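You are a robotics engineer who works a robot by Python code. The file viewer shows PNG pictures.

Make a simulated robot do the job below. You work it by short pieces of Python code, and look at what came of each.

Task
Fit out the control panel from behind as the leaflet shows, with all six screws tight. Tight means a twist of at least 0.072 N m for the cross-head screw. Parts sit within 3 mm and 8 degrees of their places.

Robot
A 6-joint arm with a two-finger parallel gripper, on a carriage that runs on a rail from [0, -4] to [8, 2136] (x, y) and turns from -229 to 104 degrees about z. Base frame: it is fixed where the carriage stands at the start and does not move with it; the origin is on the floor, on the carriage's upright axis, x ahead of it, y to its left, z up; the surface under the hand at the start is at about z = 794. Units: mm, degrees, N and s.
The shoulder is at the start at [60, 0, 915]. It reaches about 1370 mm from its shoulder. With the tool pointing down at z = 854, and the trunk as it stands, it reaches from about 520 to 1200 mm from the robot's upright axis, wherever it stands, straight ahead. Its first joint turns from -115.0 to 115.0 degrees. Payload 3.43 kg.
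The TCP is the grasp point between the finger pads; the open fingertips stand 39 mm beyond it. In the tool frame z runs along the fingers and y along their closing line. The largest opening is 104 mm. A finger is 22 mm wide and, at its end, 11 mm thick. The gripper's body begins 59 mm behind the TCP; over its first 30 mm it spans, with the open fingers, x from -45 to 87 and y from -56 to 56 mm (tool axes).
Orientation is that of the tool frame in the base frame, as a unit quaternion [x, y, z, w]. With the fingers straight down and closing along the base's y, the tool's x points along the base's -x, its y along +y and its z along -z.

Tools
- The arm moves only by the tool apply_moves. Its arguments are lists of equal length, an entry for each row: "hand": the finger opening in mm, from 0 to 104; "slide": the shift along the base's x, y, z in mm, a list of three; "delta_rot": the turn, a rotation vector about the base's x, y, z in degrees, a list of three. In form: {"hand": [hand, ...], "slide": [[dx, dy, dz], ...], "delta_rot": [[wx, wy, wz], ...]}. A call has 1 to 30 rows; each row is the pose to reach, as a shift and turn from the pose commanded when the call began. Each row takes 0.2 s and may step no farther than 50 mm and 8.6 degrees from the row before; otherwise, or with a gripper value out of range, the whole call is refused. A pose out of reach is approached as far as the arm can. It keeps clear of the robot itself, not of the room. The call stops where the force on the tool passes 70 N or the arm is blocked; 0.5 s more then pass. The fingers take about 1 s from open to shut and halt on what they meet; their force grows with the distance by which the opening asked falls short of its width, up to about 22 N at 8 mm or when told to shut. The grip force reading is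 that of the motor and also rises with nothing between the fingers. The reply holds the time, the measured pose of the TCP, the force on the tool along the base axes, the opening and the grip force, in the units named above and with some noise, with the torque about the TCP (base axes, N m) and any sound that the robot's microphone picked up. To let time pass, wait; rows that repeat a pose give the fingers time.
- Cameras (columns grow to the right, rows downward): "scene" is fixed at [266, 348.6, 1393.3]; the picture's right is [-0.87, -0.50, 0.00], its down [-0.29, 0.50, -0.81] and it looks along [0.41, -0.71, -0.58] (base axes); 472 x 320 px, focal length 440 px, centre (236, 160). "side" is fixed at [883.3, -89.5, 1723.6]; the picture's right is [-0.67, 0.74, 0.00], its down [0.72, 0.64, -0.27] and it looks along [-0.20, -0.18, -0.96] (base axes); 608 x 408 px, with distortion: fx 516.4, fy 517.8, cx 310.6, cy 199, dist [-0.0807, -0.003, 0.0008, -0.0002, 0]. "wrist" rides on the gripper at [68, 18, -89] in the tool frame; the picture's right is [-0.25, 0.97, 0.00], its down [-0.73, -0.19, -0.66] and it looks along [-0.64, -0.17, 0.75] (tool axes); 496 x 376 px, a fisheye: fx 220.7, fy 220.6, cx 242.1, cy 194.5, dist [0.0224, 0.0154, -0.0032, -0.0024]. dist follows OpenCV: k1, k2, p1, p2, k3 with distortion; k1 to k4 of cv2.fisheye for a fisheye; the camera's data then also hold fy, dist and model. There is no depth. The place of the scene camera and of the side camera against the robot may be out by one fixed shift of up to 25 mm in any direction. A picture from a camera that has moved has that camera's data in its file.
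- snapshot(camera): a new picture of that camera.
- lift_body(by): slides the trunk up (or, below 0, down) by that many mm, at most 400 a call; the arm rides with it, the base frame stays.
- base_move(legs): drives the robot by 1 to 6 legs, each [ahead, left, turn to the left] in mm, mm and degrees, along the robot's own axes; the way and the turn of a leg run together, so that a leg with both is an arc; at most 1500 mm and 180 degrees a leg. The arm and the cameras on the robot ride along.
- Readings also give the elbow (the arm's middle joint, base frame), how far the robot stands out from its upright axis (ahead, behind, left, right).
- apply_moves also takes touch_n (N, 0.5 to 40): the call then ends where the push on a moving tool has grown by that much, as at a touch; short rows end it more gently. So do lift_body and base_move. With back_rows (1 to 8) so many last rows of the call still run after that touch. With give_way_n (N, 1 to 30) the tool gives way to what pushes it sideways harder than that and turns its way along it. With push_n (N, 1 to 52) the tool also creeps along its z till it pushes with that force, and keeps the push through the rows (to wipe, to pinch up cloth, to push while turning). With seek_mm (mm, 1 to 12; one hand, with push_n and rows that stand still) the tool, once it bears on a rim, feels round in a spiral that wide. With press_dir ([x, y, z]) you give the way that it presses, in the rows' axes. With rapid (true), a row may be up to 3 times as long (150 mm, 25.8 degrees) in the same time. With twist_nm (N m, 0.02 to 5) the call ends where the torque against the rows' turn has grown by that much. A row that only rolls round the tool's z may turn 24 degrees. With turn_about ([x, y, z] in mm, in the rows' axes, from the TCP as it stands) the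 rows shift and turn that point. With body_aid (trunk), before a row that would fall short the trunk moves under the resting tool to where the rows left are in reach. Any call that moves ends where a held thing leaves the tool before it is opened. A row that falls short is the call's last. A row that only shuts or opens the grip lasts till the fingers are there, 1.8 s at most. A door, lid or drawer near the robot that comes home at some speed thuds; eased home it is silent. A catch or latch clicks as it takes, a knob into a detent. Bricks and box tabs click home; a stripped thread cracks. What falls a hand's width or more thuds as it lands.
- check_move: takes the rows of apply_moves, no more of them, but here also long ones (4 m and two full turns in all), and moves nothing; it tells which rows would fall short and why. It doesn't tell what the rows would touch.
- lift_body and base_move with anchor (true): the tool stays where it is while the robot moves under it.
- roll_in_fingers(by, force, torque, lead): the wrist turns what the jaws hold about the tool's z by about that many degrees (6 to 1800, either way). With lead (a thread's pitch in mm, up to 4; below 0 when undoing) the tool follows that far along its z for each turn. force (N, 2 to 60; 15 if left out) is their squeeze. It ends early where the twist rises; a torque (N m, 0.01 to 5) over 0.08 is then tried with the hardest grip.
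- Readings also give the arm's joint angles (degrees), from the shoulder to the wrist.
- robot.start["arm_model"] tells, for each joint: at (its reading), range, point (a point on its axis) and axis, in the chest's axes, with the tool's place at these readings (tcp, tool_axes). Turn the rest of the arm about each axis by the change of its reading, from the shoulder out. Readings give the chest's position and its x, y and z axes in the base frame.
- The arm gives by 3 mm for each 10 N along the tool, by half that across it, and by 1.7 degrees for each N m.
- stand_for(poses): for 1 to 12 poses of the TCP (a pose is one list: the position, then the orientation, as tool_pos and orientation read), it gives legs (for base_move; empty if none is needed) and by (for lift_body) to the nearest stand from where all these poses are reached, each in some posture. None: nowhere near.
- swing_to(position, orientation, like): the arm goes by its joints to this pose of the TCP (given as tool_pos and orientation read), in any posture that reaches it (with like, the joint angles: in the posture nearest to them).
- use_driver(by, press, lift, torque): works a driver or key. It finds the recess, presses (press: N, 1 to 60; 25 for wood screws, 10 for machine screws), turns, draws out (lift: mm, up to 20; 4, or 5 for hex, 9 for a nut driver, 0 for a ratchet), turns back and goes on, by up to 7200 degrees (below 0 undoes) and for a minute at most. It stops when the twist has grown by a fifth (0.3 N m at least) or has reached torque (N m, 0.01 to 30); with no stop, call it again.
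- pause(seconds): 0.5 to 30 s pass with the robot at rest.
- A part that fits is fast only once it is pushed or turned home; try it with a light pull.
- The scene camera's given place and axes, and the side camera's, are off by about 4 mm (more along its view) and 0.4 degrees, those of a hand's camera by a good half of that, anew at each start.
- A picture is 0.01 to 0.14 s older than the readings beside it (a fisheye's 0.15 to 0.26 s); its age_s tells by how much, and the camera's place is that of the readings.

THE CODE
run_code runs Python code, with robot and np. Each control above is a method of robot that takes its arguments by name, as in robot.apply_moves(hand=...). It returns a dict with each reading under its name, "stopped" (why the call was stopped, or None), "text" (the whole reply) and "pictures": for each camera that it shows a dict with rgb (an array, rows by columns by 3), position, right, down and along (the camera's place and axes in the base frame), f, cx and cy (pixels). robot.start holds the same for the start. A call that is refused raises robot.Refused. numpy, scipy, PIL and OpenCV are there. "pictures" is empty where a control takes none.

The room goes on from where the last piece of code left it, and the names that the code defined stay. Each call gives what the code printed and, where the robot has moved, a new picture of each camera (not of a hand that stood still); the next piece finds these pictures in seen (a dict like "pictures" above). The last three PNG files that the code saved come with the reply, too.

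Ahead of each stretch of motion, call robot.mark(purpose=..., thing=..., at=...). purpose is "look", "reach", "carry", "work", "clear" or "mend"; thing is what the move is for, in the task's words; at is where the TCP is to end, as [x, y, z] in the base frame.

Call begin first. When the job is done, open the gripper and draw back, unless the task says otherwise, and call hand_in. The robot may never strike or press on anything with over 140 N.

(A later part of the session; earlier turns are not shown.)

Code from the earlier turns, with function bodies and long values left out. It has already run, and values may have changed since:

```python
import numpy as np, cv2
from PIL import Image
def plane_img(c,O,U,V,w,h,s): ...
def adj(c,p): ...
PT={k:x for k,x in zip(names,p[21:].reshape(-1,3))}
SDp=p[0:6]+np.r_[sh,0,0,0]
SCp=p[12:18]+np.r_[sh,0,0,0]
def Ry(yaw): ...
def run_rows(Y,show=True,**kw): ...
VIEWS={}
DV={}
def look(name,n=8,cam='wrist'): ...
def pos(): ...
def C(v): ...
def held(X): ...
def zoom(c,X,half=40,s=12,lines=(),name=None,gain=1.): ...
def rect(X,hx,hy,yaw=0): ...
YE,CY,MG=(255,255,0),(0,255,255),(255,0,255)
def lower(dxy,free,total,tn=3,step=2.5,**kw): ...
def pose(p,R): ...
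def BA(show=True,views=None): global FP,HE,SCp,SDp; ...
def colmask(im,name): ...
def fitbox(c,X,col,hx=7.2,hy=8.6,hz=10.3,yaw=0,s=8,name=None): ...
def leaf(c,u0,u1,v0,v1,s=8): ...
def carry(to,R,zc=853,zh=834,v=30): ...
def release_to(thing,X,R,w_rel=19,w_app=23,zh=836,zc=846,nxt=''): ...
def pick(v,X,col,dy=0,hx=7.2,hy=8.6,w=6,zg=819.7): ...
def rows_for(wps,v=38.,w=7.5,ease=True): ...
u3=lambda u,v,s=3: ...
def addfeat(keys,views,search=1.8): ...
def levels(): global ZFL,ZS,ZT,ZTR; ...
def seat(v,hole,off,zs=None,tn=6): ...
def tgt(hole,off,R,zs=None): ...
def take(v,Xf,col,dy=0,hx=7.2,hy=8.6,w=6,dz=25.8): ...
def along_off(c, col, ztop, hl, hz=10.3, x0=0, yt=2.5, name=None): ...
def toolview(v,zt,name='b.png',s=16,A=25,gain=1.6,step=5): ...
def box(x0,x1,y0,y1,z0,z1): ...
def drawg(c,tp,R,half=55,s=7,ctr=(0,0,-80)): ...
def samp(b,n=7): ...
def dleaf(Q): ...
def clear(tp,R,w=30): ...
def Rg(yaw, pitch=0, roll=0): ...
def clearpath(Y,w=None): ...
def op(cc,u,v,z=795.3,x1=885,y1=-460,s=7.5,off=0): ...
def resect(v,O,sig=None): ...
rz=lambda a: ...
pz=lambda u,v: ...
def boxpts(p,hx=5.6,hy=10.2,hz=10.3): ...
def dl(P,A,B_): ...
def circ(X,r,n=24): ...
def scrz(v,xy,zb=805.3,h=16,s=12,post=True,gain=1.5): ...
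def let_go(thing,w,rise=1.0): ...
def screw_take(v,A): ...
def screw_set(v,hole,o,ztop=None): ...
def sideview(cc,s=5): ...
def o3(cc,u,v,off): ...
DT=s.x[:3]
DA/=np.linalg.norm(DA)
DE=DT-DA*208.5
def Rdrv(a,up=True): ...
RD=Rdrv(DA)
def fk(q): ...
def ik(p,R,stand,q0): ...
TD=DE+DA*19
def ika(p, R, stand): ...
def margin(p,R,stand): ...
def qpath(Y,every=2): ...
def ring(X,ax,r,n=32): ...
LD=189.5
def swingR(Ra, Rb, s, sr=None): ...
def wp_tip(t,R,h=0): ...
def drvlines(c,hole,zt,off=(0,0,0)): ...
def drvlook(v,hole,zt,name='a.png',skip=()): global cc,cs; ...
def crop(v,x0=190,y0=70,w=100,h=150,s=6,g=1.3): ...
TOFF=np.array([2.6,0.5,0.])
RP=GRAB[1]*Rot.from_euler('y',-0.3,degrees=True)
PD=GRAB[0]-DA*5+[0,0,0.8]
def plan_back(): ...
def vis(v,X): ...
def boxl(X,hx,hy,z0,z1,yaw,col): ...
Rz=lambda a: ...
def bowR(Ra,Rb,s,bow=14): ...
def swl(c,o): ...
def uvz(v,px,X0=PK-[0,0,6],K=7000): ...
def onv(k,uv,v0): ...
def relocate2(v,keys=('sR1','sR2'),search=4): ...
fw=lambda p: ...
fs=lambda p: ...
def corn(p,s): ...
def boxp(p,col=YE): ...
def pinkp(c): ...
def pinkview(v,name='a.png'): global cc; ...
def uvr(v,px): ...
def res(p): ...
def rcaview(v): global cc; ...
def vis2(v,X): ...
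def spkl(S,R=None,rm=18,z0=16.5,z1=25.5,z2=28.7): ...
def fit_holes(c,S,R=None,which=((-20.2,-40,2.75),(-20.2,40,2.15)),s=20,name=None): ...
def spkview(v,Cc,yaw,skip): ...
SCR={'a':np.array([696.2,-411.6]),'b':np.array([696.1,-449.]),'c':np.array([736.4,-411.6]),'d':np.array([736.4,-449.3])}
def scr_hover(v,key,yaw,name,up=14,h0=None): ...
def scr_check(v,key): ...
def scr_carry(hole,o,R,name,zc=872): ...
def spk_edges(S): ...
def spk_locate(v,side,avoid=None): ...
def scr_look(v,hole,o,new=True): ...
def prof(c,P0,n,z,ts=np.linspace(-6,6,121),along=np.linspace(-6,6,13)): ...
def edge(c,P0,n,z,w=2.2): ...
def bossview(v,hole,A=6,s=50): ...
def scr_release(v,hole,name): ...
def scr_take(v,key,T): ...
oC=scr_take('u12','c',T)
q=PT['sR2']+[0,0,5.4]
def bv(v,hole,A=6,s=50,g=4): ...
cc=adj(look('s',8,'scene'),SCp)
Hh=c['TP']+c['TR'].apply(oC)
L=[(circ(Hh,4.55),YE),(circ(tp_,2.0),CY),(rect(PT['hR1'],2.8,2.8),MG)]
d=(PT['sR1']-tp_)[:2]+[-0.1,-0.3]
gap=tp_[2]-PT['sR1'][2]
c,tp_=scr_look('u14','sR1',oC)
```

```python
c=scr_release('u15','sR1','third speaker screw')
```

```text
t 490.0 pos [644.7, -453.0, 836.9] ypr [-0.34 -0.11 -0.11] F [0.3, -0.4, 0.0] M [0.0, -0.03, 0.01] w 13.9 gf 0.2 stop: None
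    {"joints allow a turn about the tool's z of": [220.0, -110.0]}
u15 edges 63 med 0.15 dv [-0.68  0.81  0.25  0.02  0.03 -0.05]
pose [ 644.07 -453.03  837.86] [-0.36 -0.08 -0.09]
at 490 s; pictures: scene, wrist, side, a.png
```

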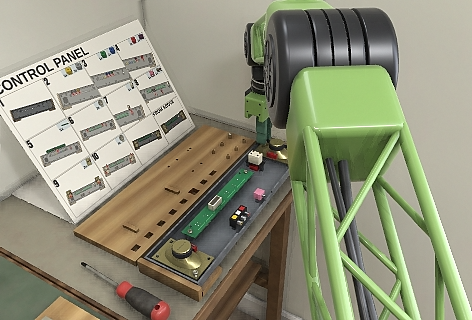

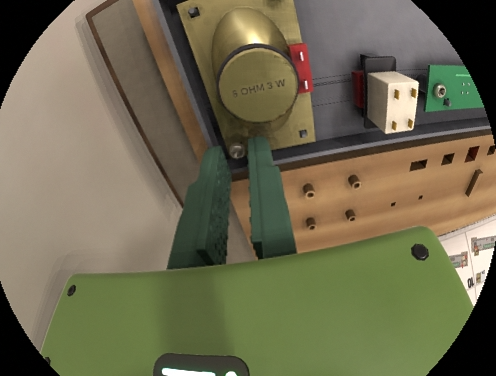

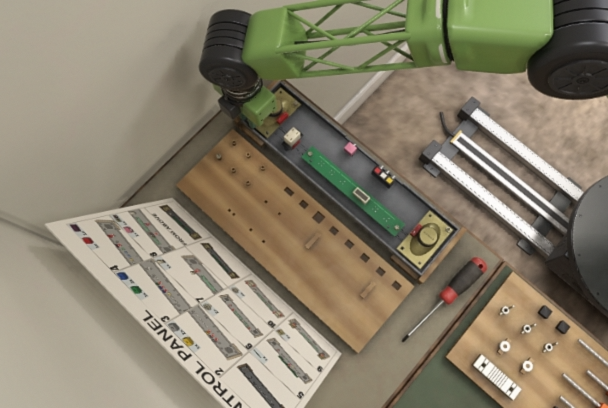

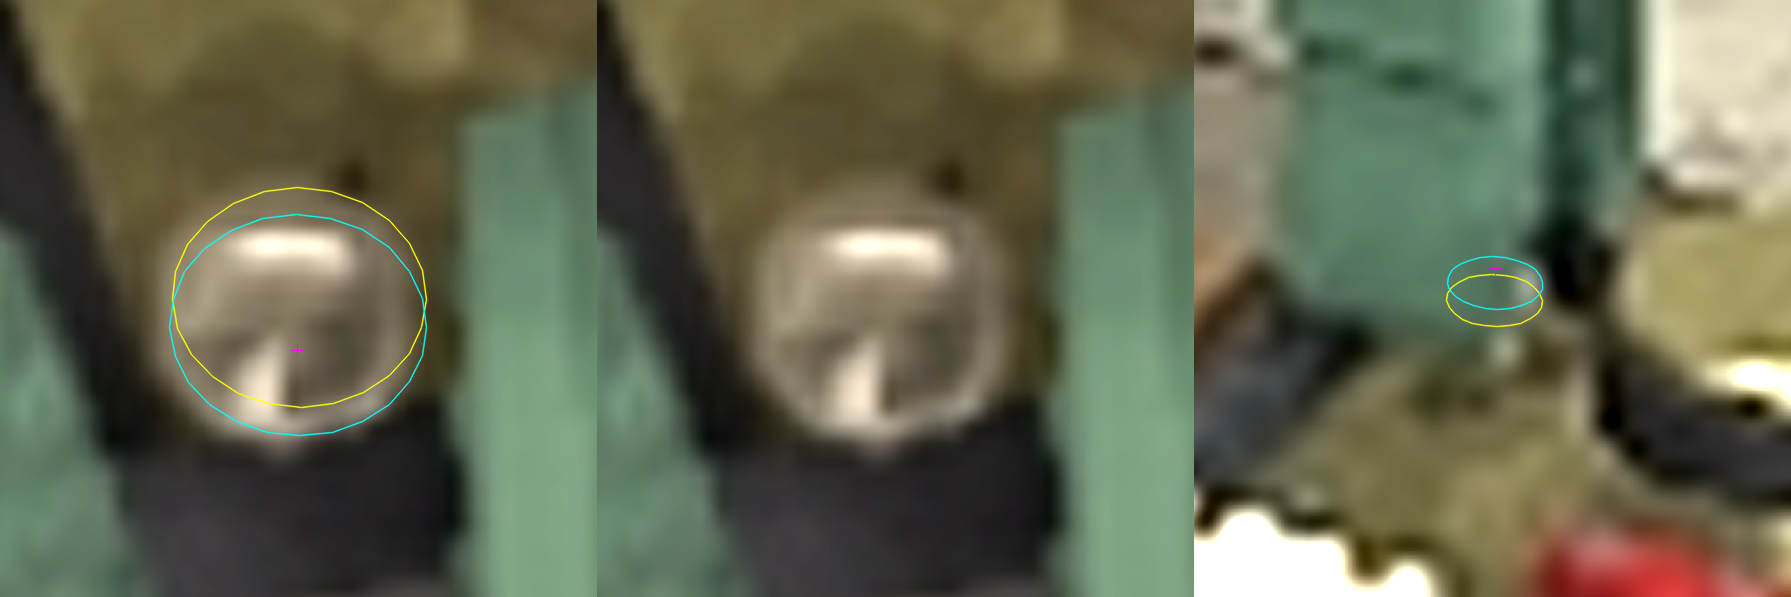

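```python
W_,T,Rt=scr_hover('u16','d',0,'fourth speaker screw',up=12);T[2]=824.4
pA=pos();E=W_[-1][0]
W2=[W_[0],(np.r_[pA[:2]+(E-pA)[:2]*0.18,858],Ry(0),15),(np.r_[pA[:2]+(E-pA)[:2]*0.85,853],Ry(0),15)]+W_[3:]
Y=rows_for(W2,v=30,w=7.8);print(len(Y));qpath(Y);clearpath(Y)
run_rows(Y)
c,im=scr_check('u16','d')
Image.fromarray(im).save('a.png')
```

```text
9
min margin [ 13.3  80.3  26.6 164.   34.9 116.3] max step [1.2 2.9 6.5 0.  3.7 1.2] end [  9.  72.  29.   0.  79. -52.]
min wall 15.3 leaf 102.3 bodyz 895
t 491.9 pos [740.7, -449.6, 836.3] ypr [ 0.23 -0.11  0.  ] F [0.4, -0.8, -0.3] M [0.0, -0.02, 0.01] w 13.9 gf 0.0 stop: None
    {"joints allow a turn about the tool's z of": [220.0, -120.0]}
u16 n 7 rms 0.27 dv [-0.16  0.13 -0.15  0.07 -0.02  0.02] e1 e2 k7 t1 t2 t3 t4
pose [ 740.35 -449.31  836.88] [ 0.26 -0.12  0.08]
screw in tool [ 4.02 -0.01 32.17]
at 492 s; pictures: scene, wrist, side, a.png
```

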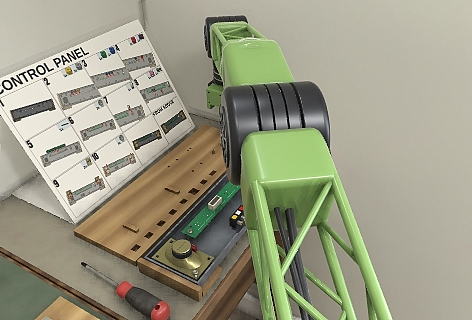

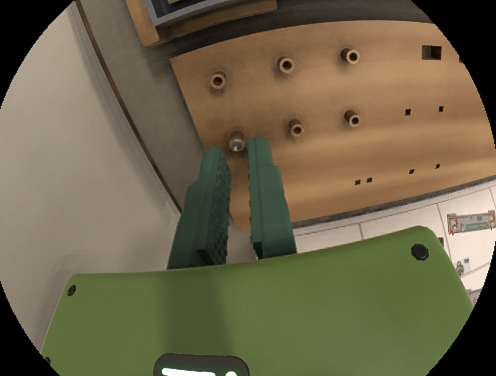

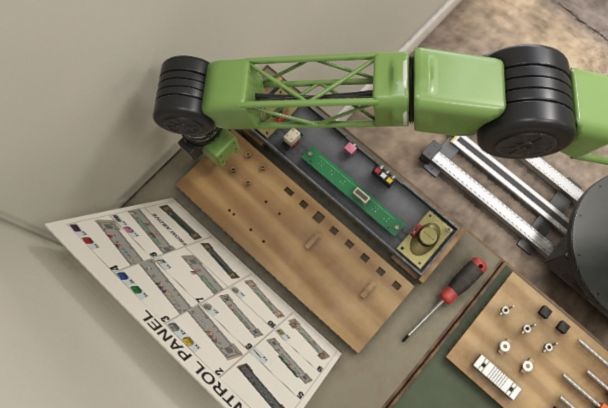

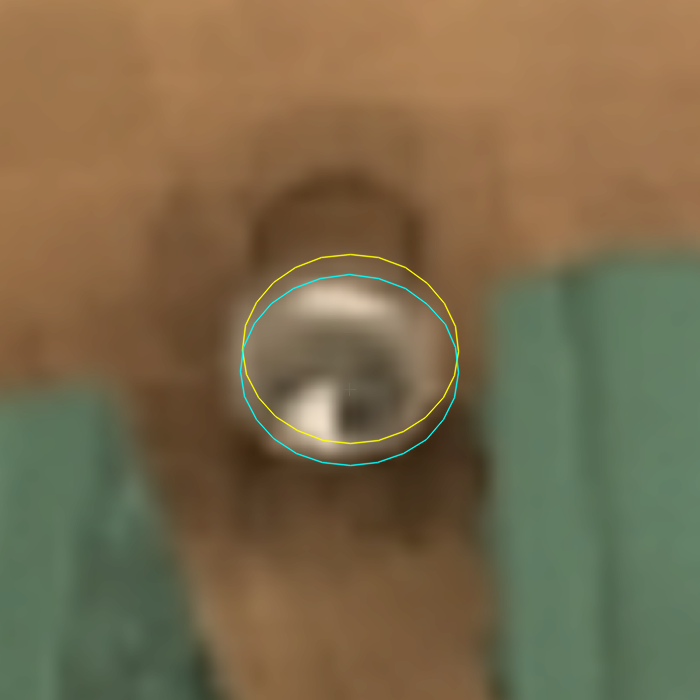

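```python
SCR['d']=SCR['d']+[-0.15,-0.5];T[:2]+=[-0.15,-0.5]
oC=scr_take('u17','d',T)
```

```text
t 493.0 pos [740.8, -449.5, 824.7] ypr [ 0.23 -0.11  0.  ] F [0.2, -0.2, 0.6] M [0.02, -0.03, -0.01] w 13.9 gf 0.0 stop: None
    {"joints allow a turn about the tool's z of": [220.0, -120.0]}
u17a n 6 rms 0.33 dv [ 0.37  0.36 -0.17  0.03 -0.02  0.06] e1 e2 t1 t2 t3 t4
pose [ 740.66 -449.29  824.71] [ 0.26 -0.07 -0.01]
t 493.8 pos [740.7, -449.9, 824.2] ypr [ 0.23 -0.11  0.  ] F [0.2, -0.9, 0.8] M [-0.03, -0.02, -0.01] w 9.2 gf 22.4 stop: None
    {'mean force': [-0.01, -0.27, -0.12], "joints allow a turn about the tool's z of": [220.0, -120.0]}
u17g n 6 rms 0.28 dv [ 0.5   0.52 -0.03  0.07 -0.05  0.1 ] e1 e2 t1 t2 t3 t4
pose [ 740.69 -449.5   824.41] [ 0.3  -0.11  0.02]
off [ 4.48 -0.28 19.7 ]
at 494 s; pictures: scene, wrist, side, b.png
```

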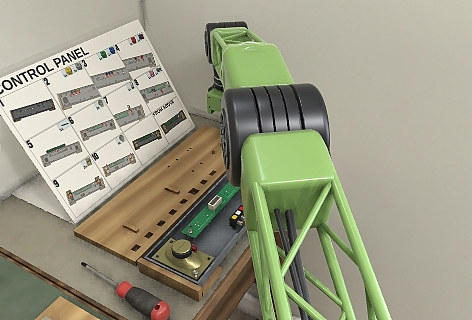

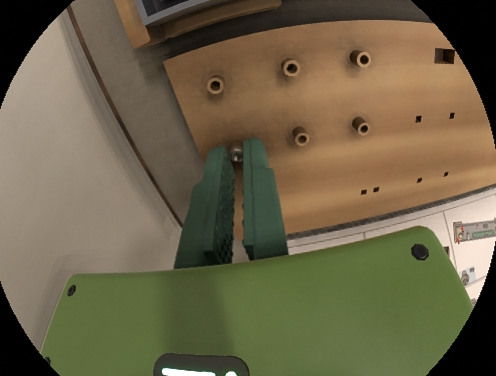

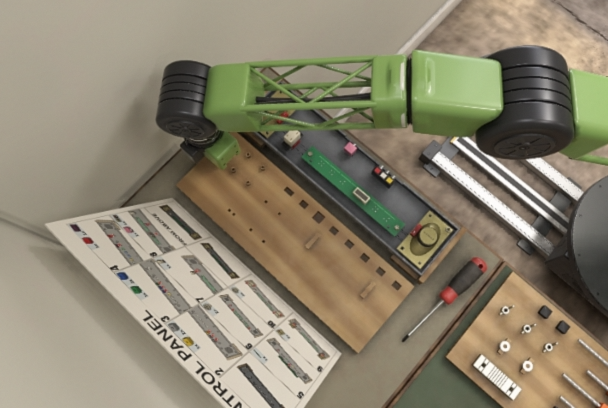

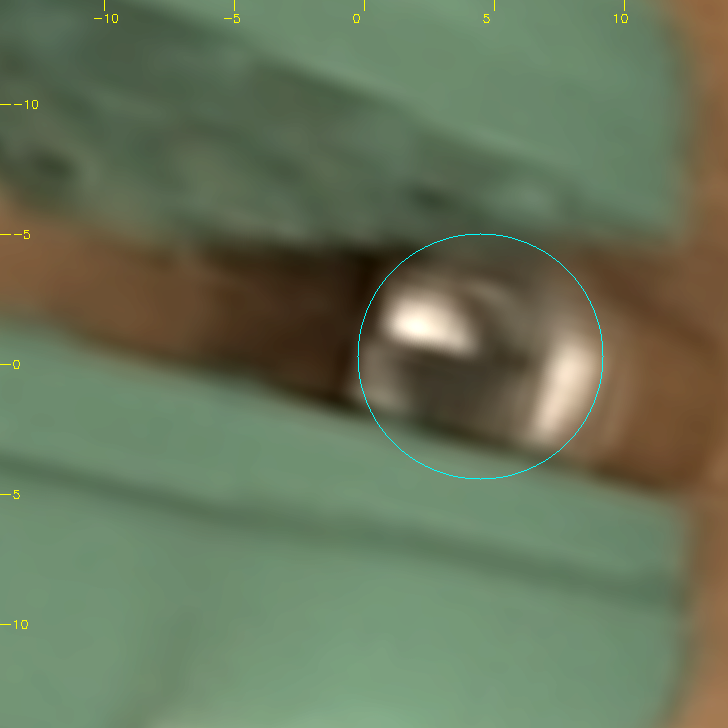

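```python
oC[0]=4.3
scr_carry('sL1',oC,Ry(0),'fourth speaker screw',zc=868)
c,tp_=scr_look('u18','sL1',oC)
Image.fromarray(bv('u18','sL1')).save('b.png')
cc=adj(look('s',8,'scene'),SCp);sd=adj(look('s',8,'side'),SDp);ims=[];ims2=[]
for h in ('sR1','sR2','sL2'):
    q=PT[h]+[0,0,5.4];L=[(circ(q,4.55),YE),(circ(q+[0,0,2],4.55),CY),([q+[0,0,3.6]],MG)]
    ims.append(zoom(cc,q,10,25,L,gain=1.6)[:497,:497]);ims2.append(zoom(sd,q,10,25,L,gain=1.6)[:497,:497])
Image.fromarray(np.vstack([np.hstack(ims),np.hstack(ims2)])).save('c.png')
```

```text
min margin [ 17.5  58.4  26.7 163.9  35.3 119.8] max step [1.  3.3 7.5 0.  4.2 1. ] end [ -2.  42. 103.   0.  36. -41.]
min wall 18.4 leaf 103.8 bodyz 897
t 498.3 pos [647.3, -83.8, 839.3] ypr [ 0.23 -0.11  0.  ] F [-0.4, 0.8, 0.5] M [0.0, -0.02, 0.0] w 9.2 gf 22.0 stop: None
    {"joints allow a turn about the tool's z of": [210.0, -130.0]}
u18 edges 69 med 0.14 dv [ 0.44 -0.25 -0.31 -0.01 -0.03  0.29]
pose [647.62 -83.33 839.59] [ 0.5  -0.14 -0.04]
tip-hole [ 0.78 -0.07  5.24]
at 498 s; pictures: scene, wrist, side, a.png, b.png, c.png
```

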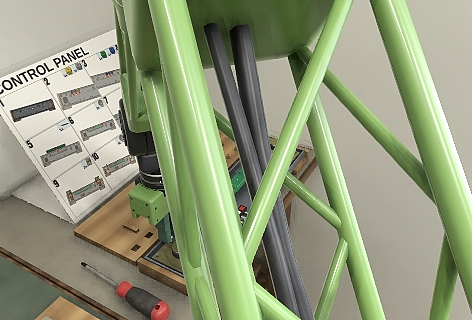

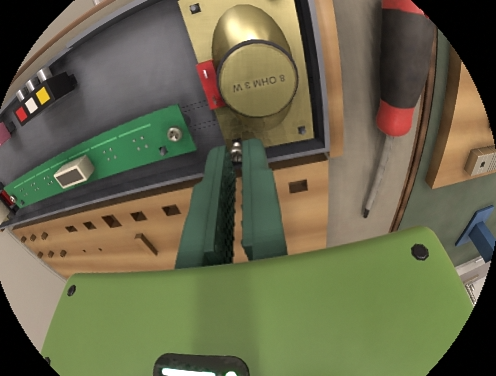

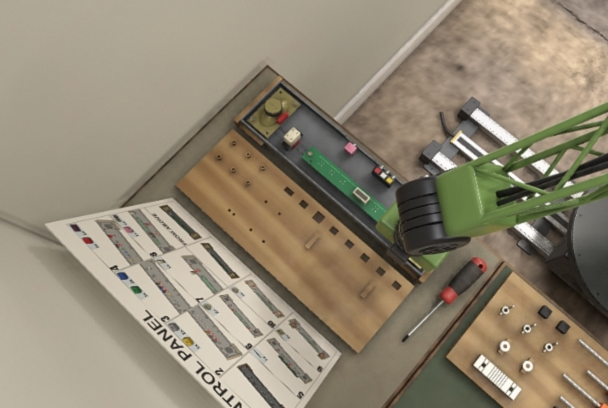

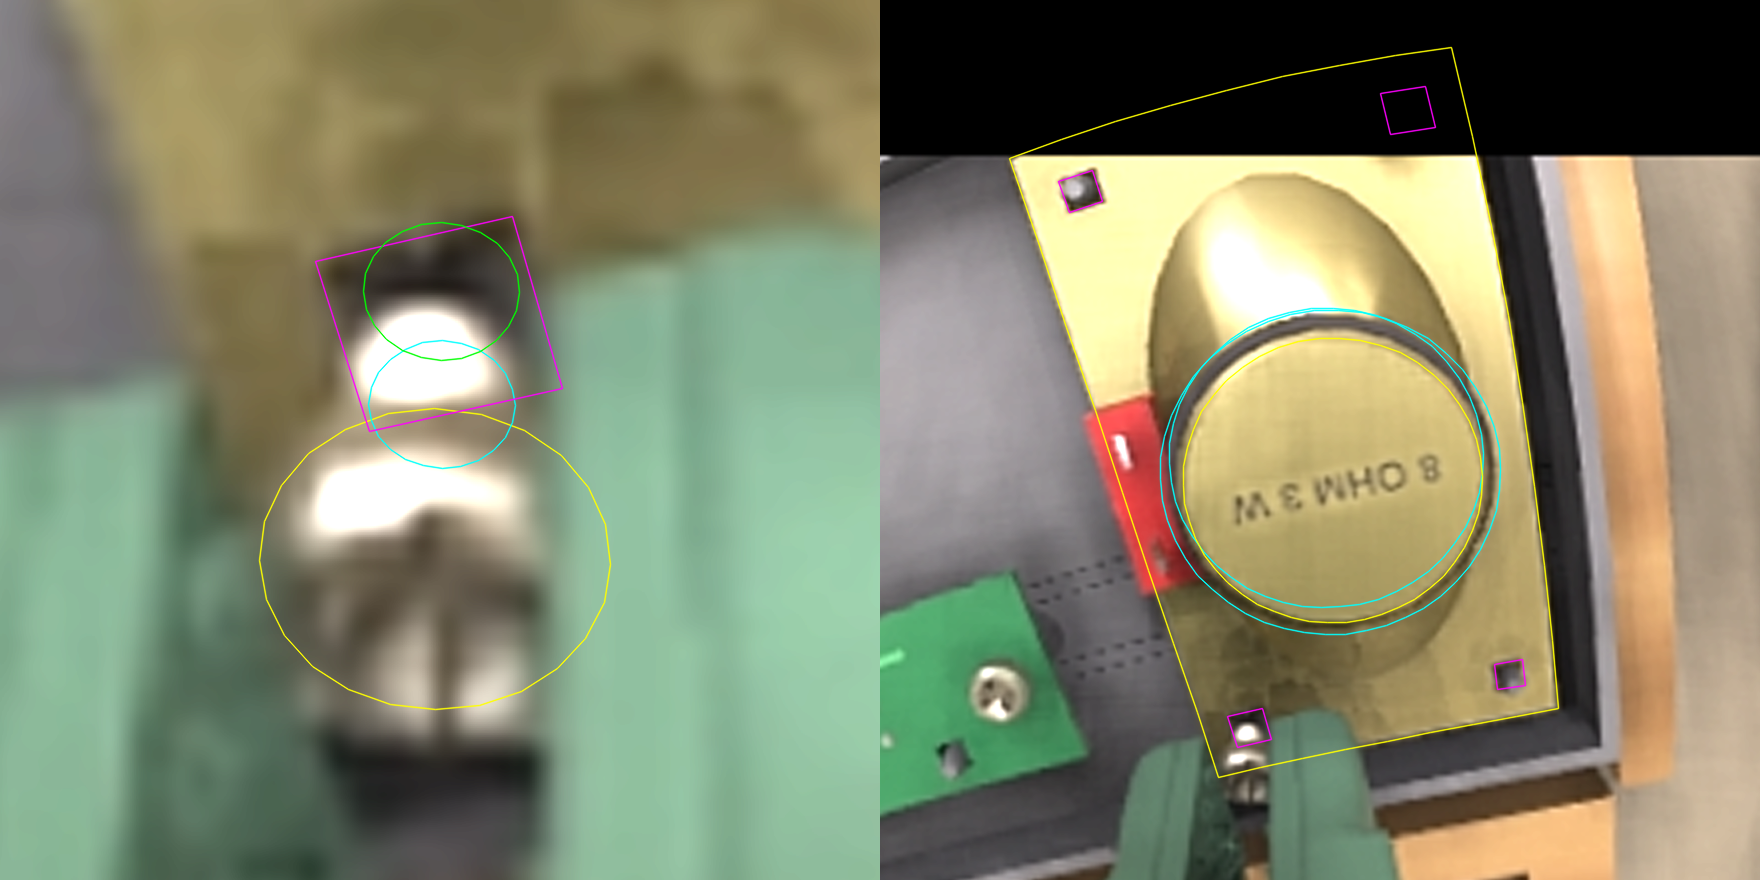

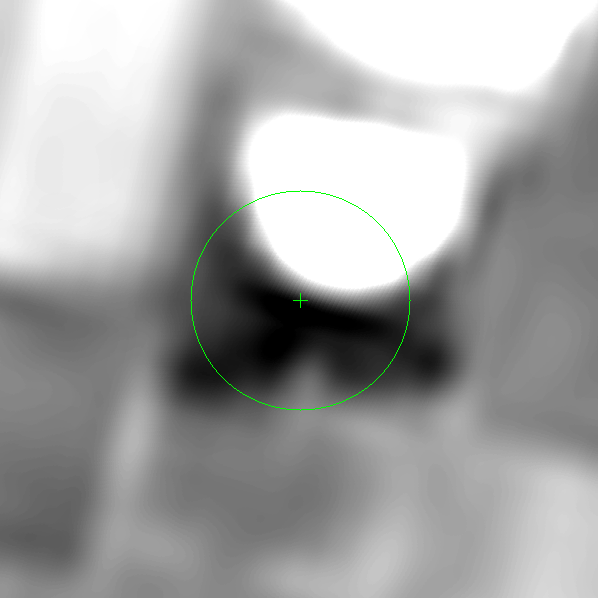

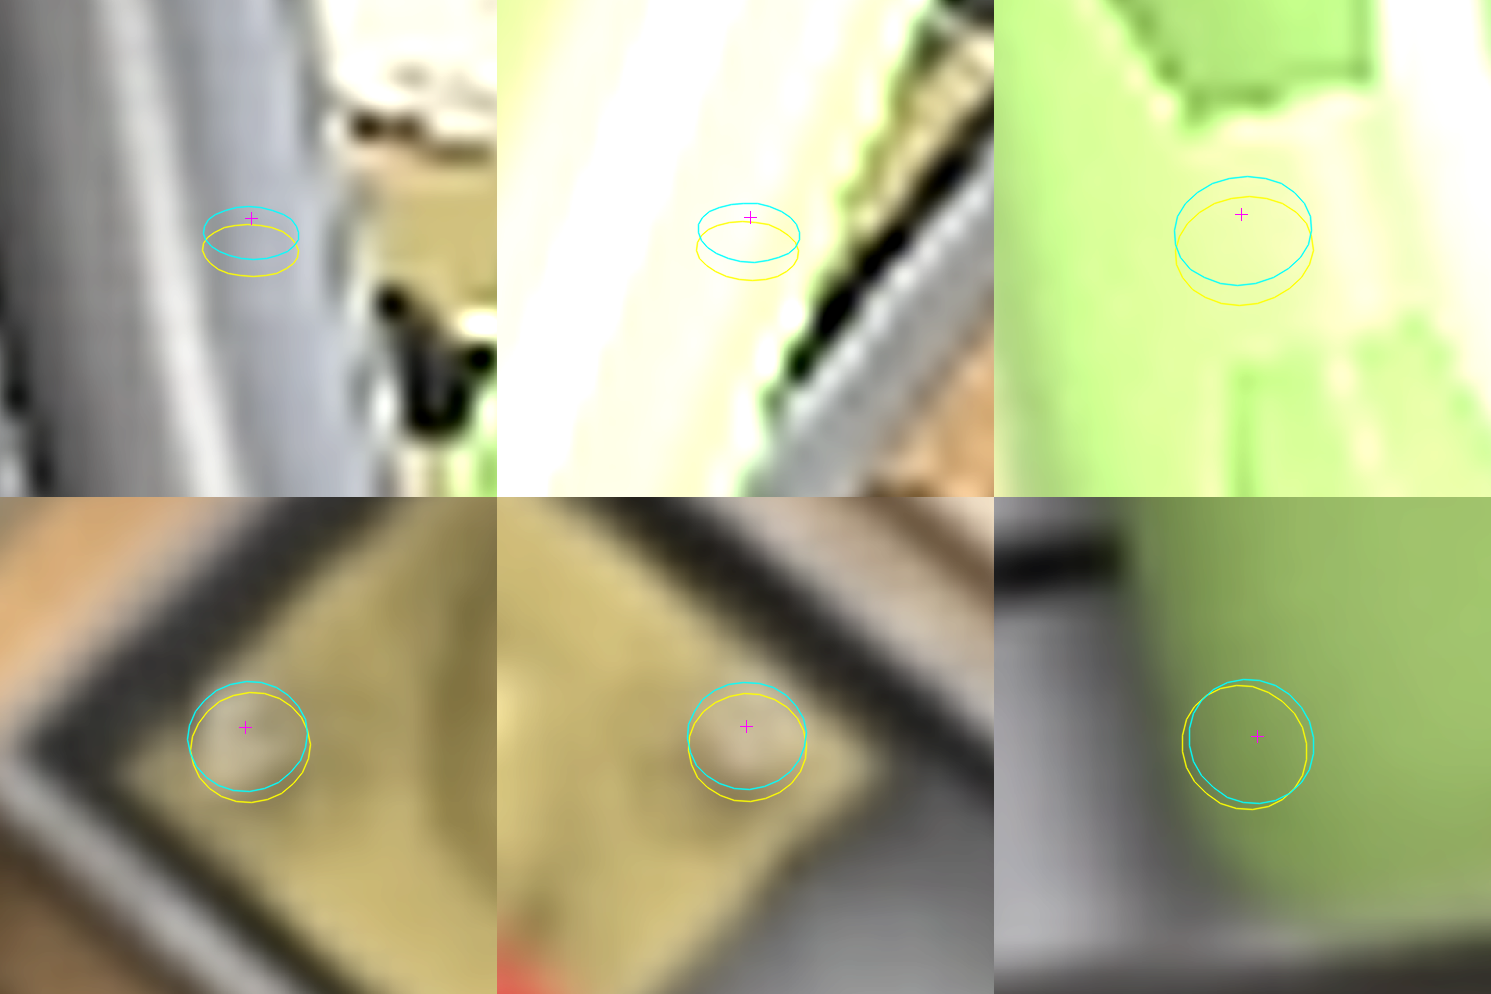

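```python
d=(PT['sL1']-tp_)[:2]+[0.25,0.25]; gap=tp_[2]-PT['sL1'][2]; lower(d,gap-3.8,gap+4,tn=2.5,step=1.1)
c,tp_=scr_look('u19','sL1',oC)
```

```text
t 500.0 pos [647.8, -82.6, 834.7] ypr [ 0.23 -0.11  0.  ] F [0.0, -0.1, 0.8] M [0.0, 0.0, 0.0] w 9.2 gf 22.1 stop: stopped in row 6: the force on the tool changed by as much as was asked; the commanded pose now lies on the row's line, as far along as the tool got
    {"joints allow a turn about the tool's z of": [210.0, -130.0], 'stopped in row 6': "the force on the tool changed by as much as was asked; the commanded pose now lies on the row's line, as far along as the tool got"}
u19 edges 66 med 0.15 dv [-0.55 -0.27 -0.03 -0.    0.01  0.33]
pose [647.04 -82.37 834.79] [ 0.54 -0.07 -0.01]
tip-hole [0.17 0.89 0.43]
at 500 s; pictures: scene, wrist, side, a.png
```

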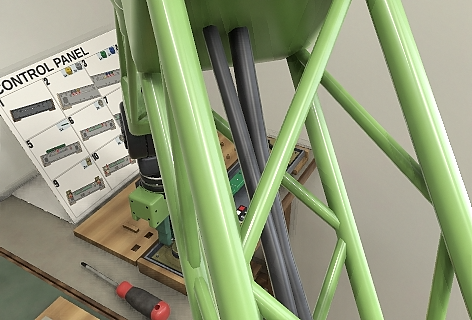

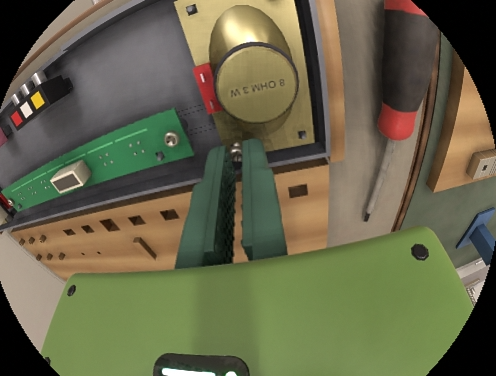

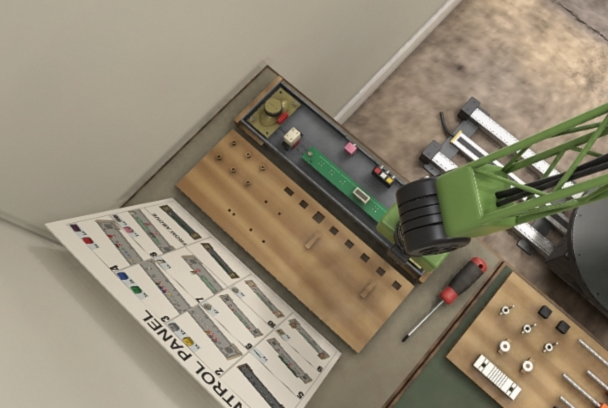

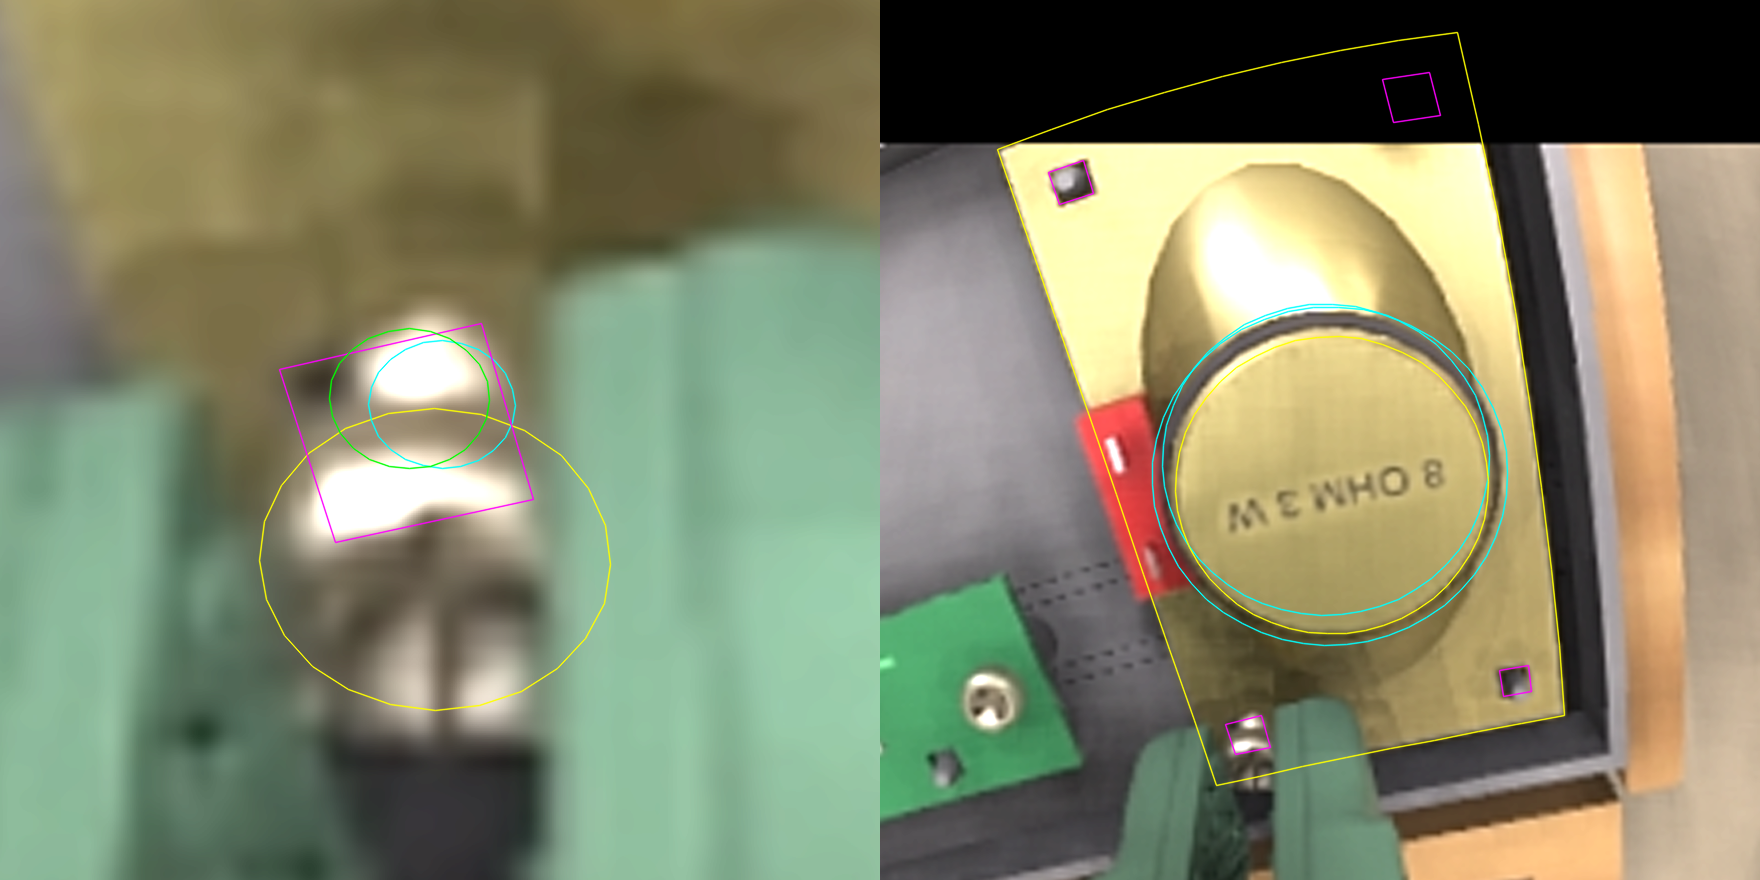

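```python
lower(np.array([0.0,-0.8]),-0.4,4.5,tn=2.5,step=0.8)
c,tp_=scr_look('u20','sL1',oC)
```

```text
t 501.4 pos [646.4, -83.5, 835.7] ypr [ 0.23 -0.11  0.11] F [0.9, -0.3, 0.4] M [0.01, 0.01, 0.0] w 9.2 gf 21.7 stop: stopped in row 4: the force on the tool changed by as much as was asked; the commanded pose now lies on the row's line, as far along as the tool got
    {"joints allow a turn about the tool's z of": [210.0, -130.0], 'stopped in row 4': "the force on the tool changed by as much as was asked; the commanded pose now lies on the row's line, as far along as the tool got"}
u20 edges 67 med 0.16 dv [-0.11  0.4   0.15  0.01 -0.01  0.45]
pose [646.68 -83.48 834.87] [ 0.66 -0.13  0.03]
tip-hole [-0.17 -0.2   0.51]
at 501 s; pictures: scene, wrist, side, a.png
```

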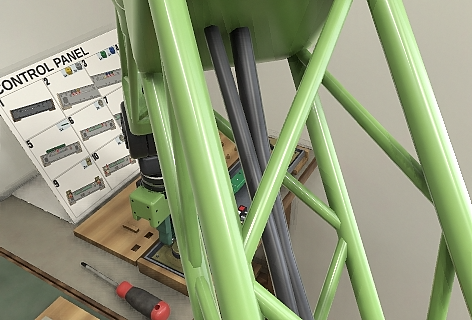

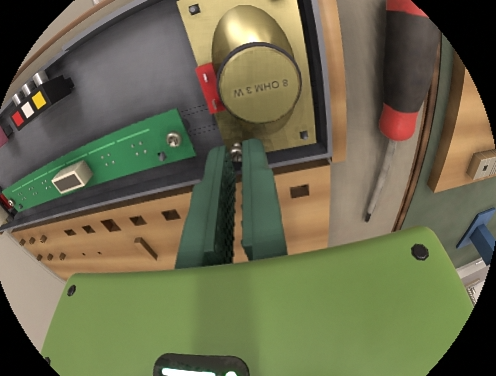

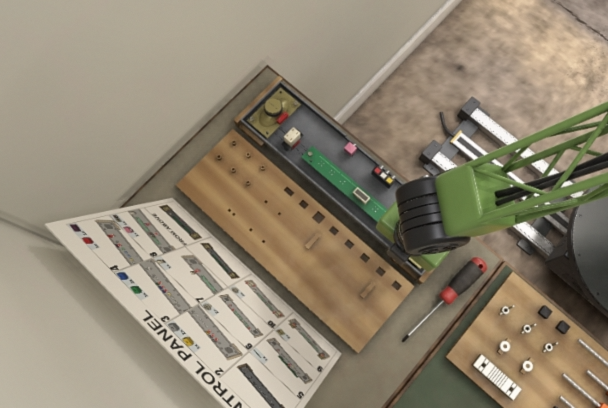

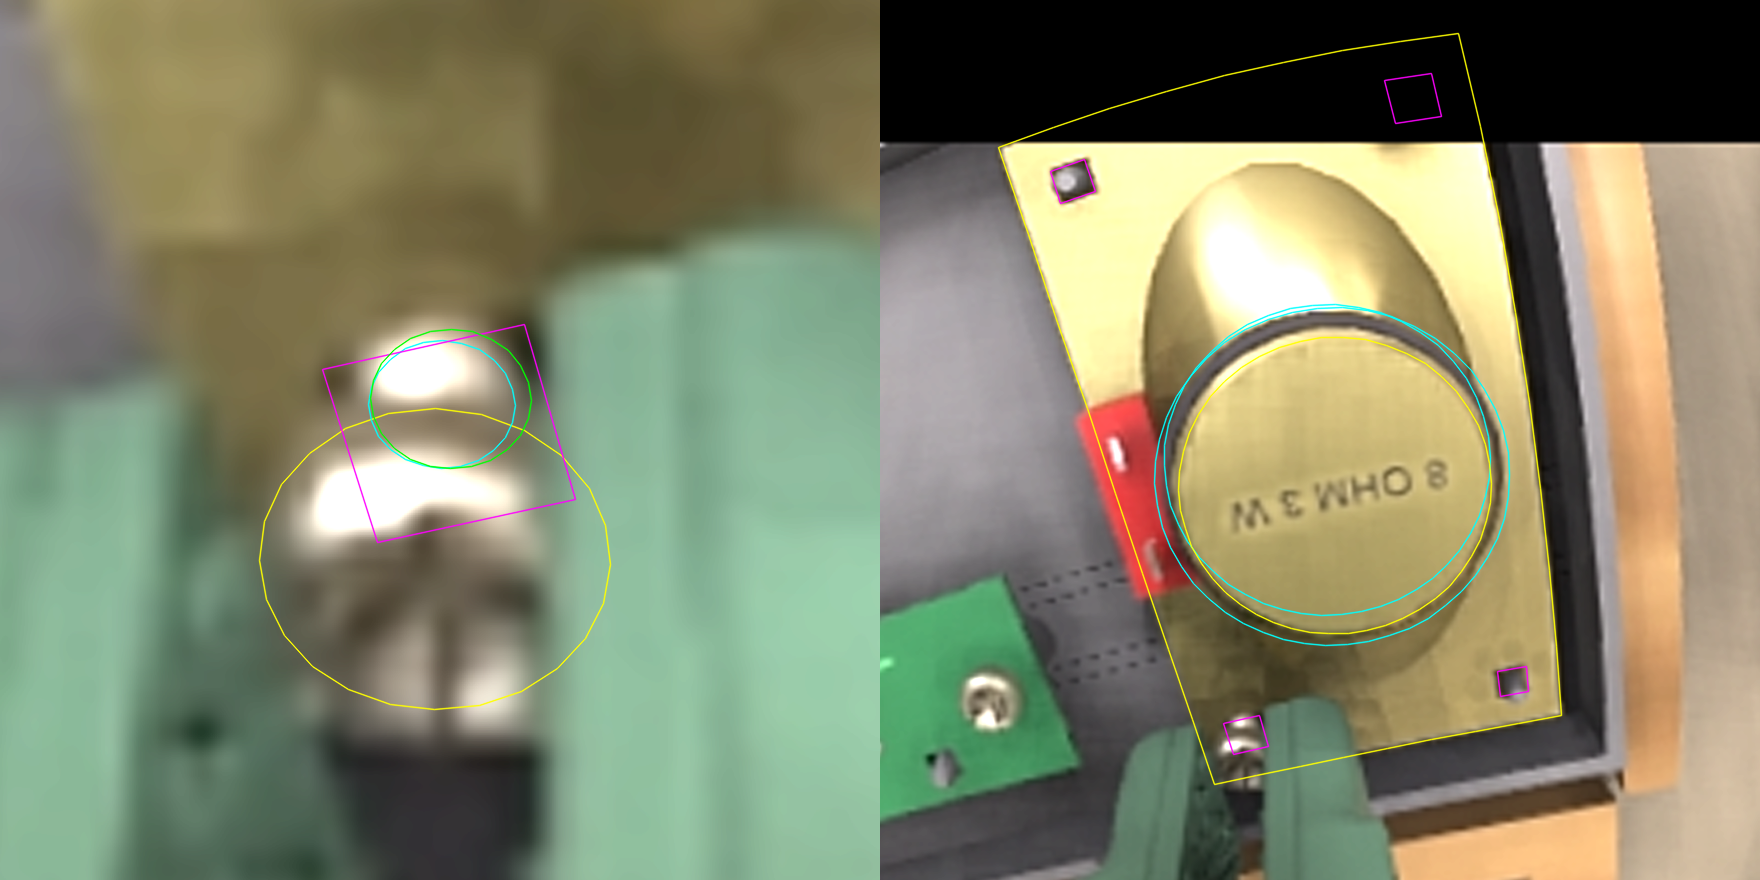

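```python
lower(np.array([0.75,0.5]),-0.4,4.5,tn=2.5,step=0.8)
c,tp_=scr_look('u21','sL1',oC)
```

```text
t 503.3 pos [648.1, -83.1, 832.7] ypr [ 0.23 -0.11  0.11] F [-0.7, 0.2, 0.0] M [0.0, 0.01, 0.0] w 9.2 gf 22.6 stop: stopped in row 7: the force on the tool changed by as much as was asked; the commanded pose now lies on the row's line, as far along as the tool got
    {"joints allow a turn about the tool's z of": [210.0, -130.0], 'stopped in row 7': "the force on the tool changed by as much as was asked; the commanded pose now lies on the row's line, as far along as the tool got"}
u21 edges 56 med 0.11 dv [ 0.25 -0.16  0.28  0.   -0.    0.28]
pose [647.67 -83.72 833.18] [ 0.51 -0.07  0.03]
tip-hole [ 0.79 -0.43 -1.17]
at 503 s; pictures: scene, wrist, side, a.png
```

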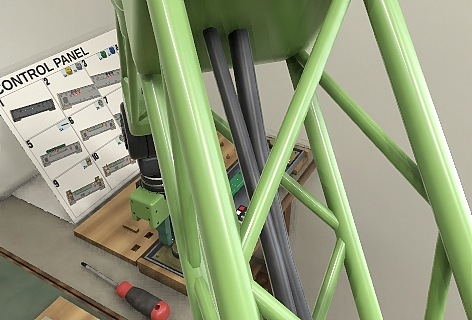

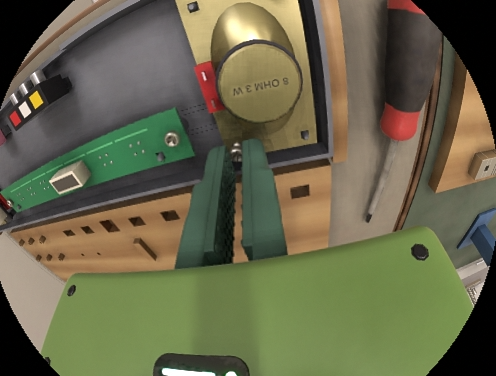

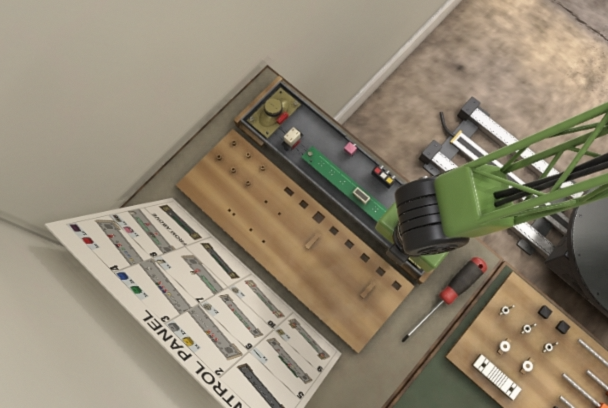

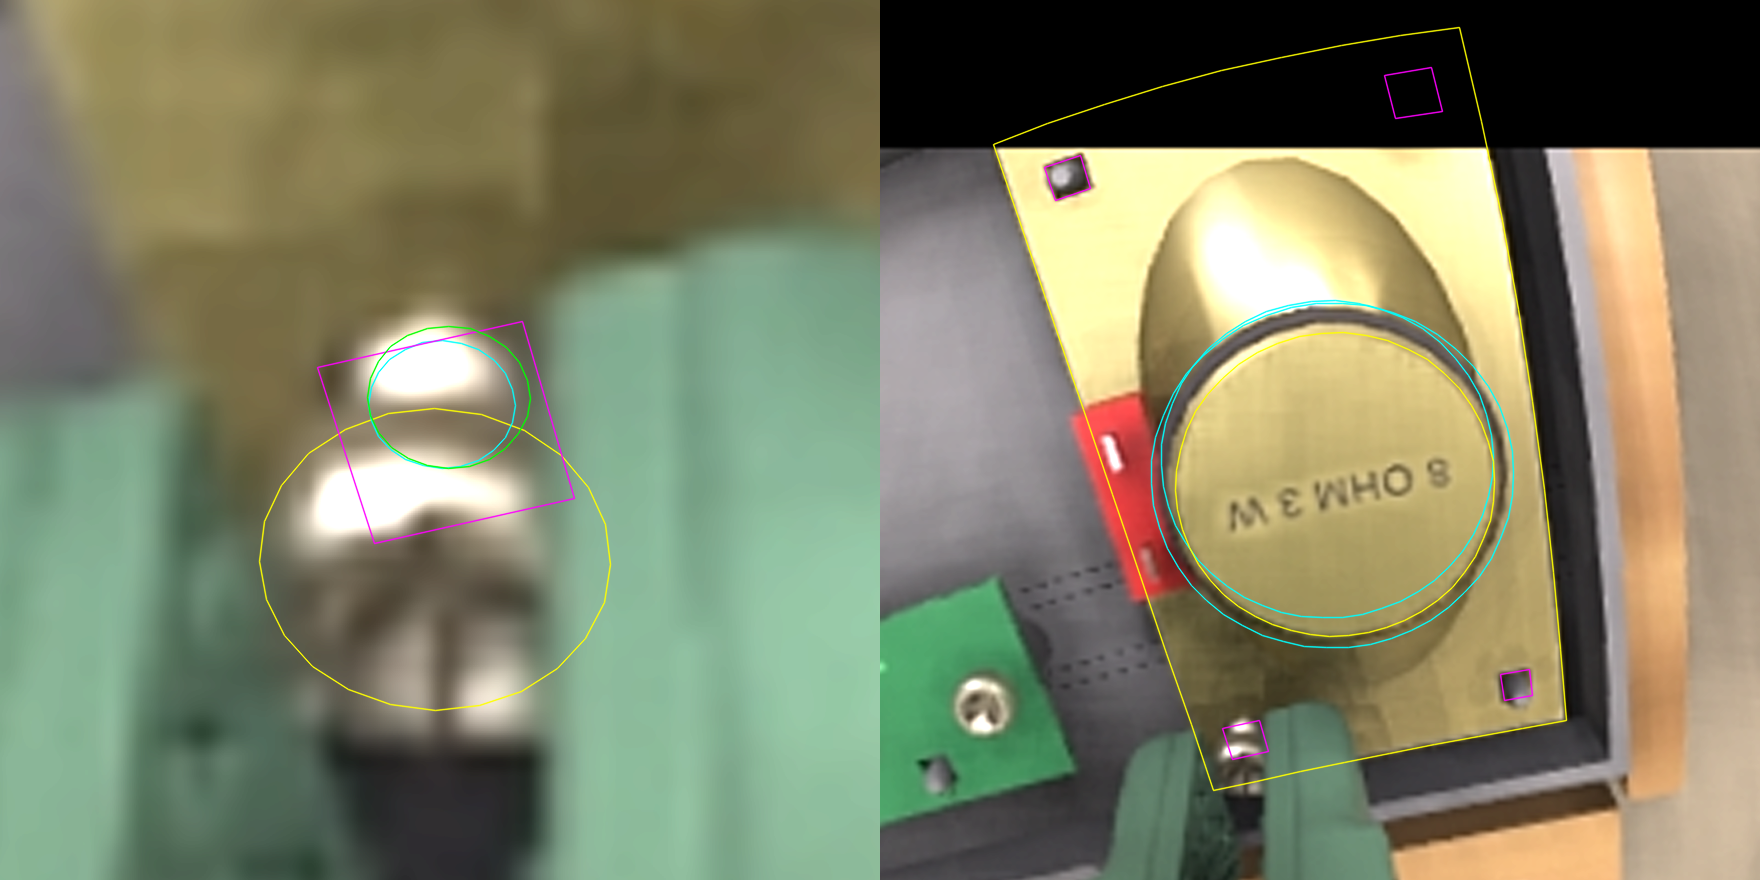

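```python
c=scr_release('u22','sL1','fourth speaker screw')
print('DE',DE,'DT',DT,'DA',DA,'TD',TD,'PD',PD,'LD',LD,'TOFF',TOFF,RD.as_matrix(),RP.as_matrix())
```

```text
t 504.4 pos [648.1, -84.0, 838.8] ypr [ 0.23 -0.11  0.  ] F [0.2, 0.2, -0.1] M [-0.01, -0.01, -0.02] w 14.2 gf 0.1 stop: None
    {"joints allow a turn about the tool's z of": [210.0, -130.0]}
u22 edges 61 med 0.11 dv [ 0.5   0.31 -0.78 -0.   -0.01  0.34]
pose [647.89 -83.82 837.75] [ 0.53 -0.14 -0.08]
DE [563.17164912  39.25403641 797.85626624] DT [770.48431997  20.08308364 786.62323119] DA [ 0.99430538 -0.09194702 -0.05387547] TD [582.06345126  37.50704311 796.83263235] PD [576.61494752  37.80251135 797.22521797] LD 189.5 TOFF [2.6 0.5 0. ] [[ 0.05364658 -0.09208075  0.99430538]
 [-0.00496089 -0.99575154 -0.09194702]
 [ 0.99854766 -0.         -0.05387547]] [[ 0.05705526 -0.08521728  0.99472746]
 [-0.00536615 -0.99636227 -0.08504955]
 [ 0.9983566  -0.00048533 -0.057305  ]]
at 504 s; pictures: scene, wrist, side, a.png
```

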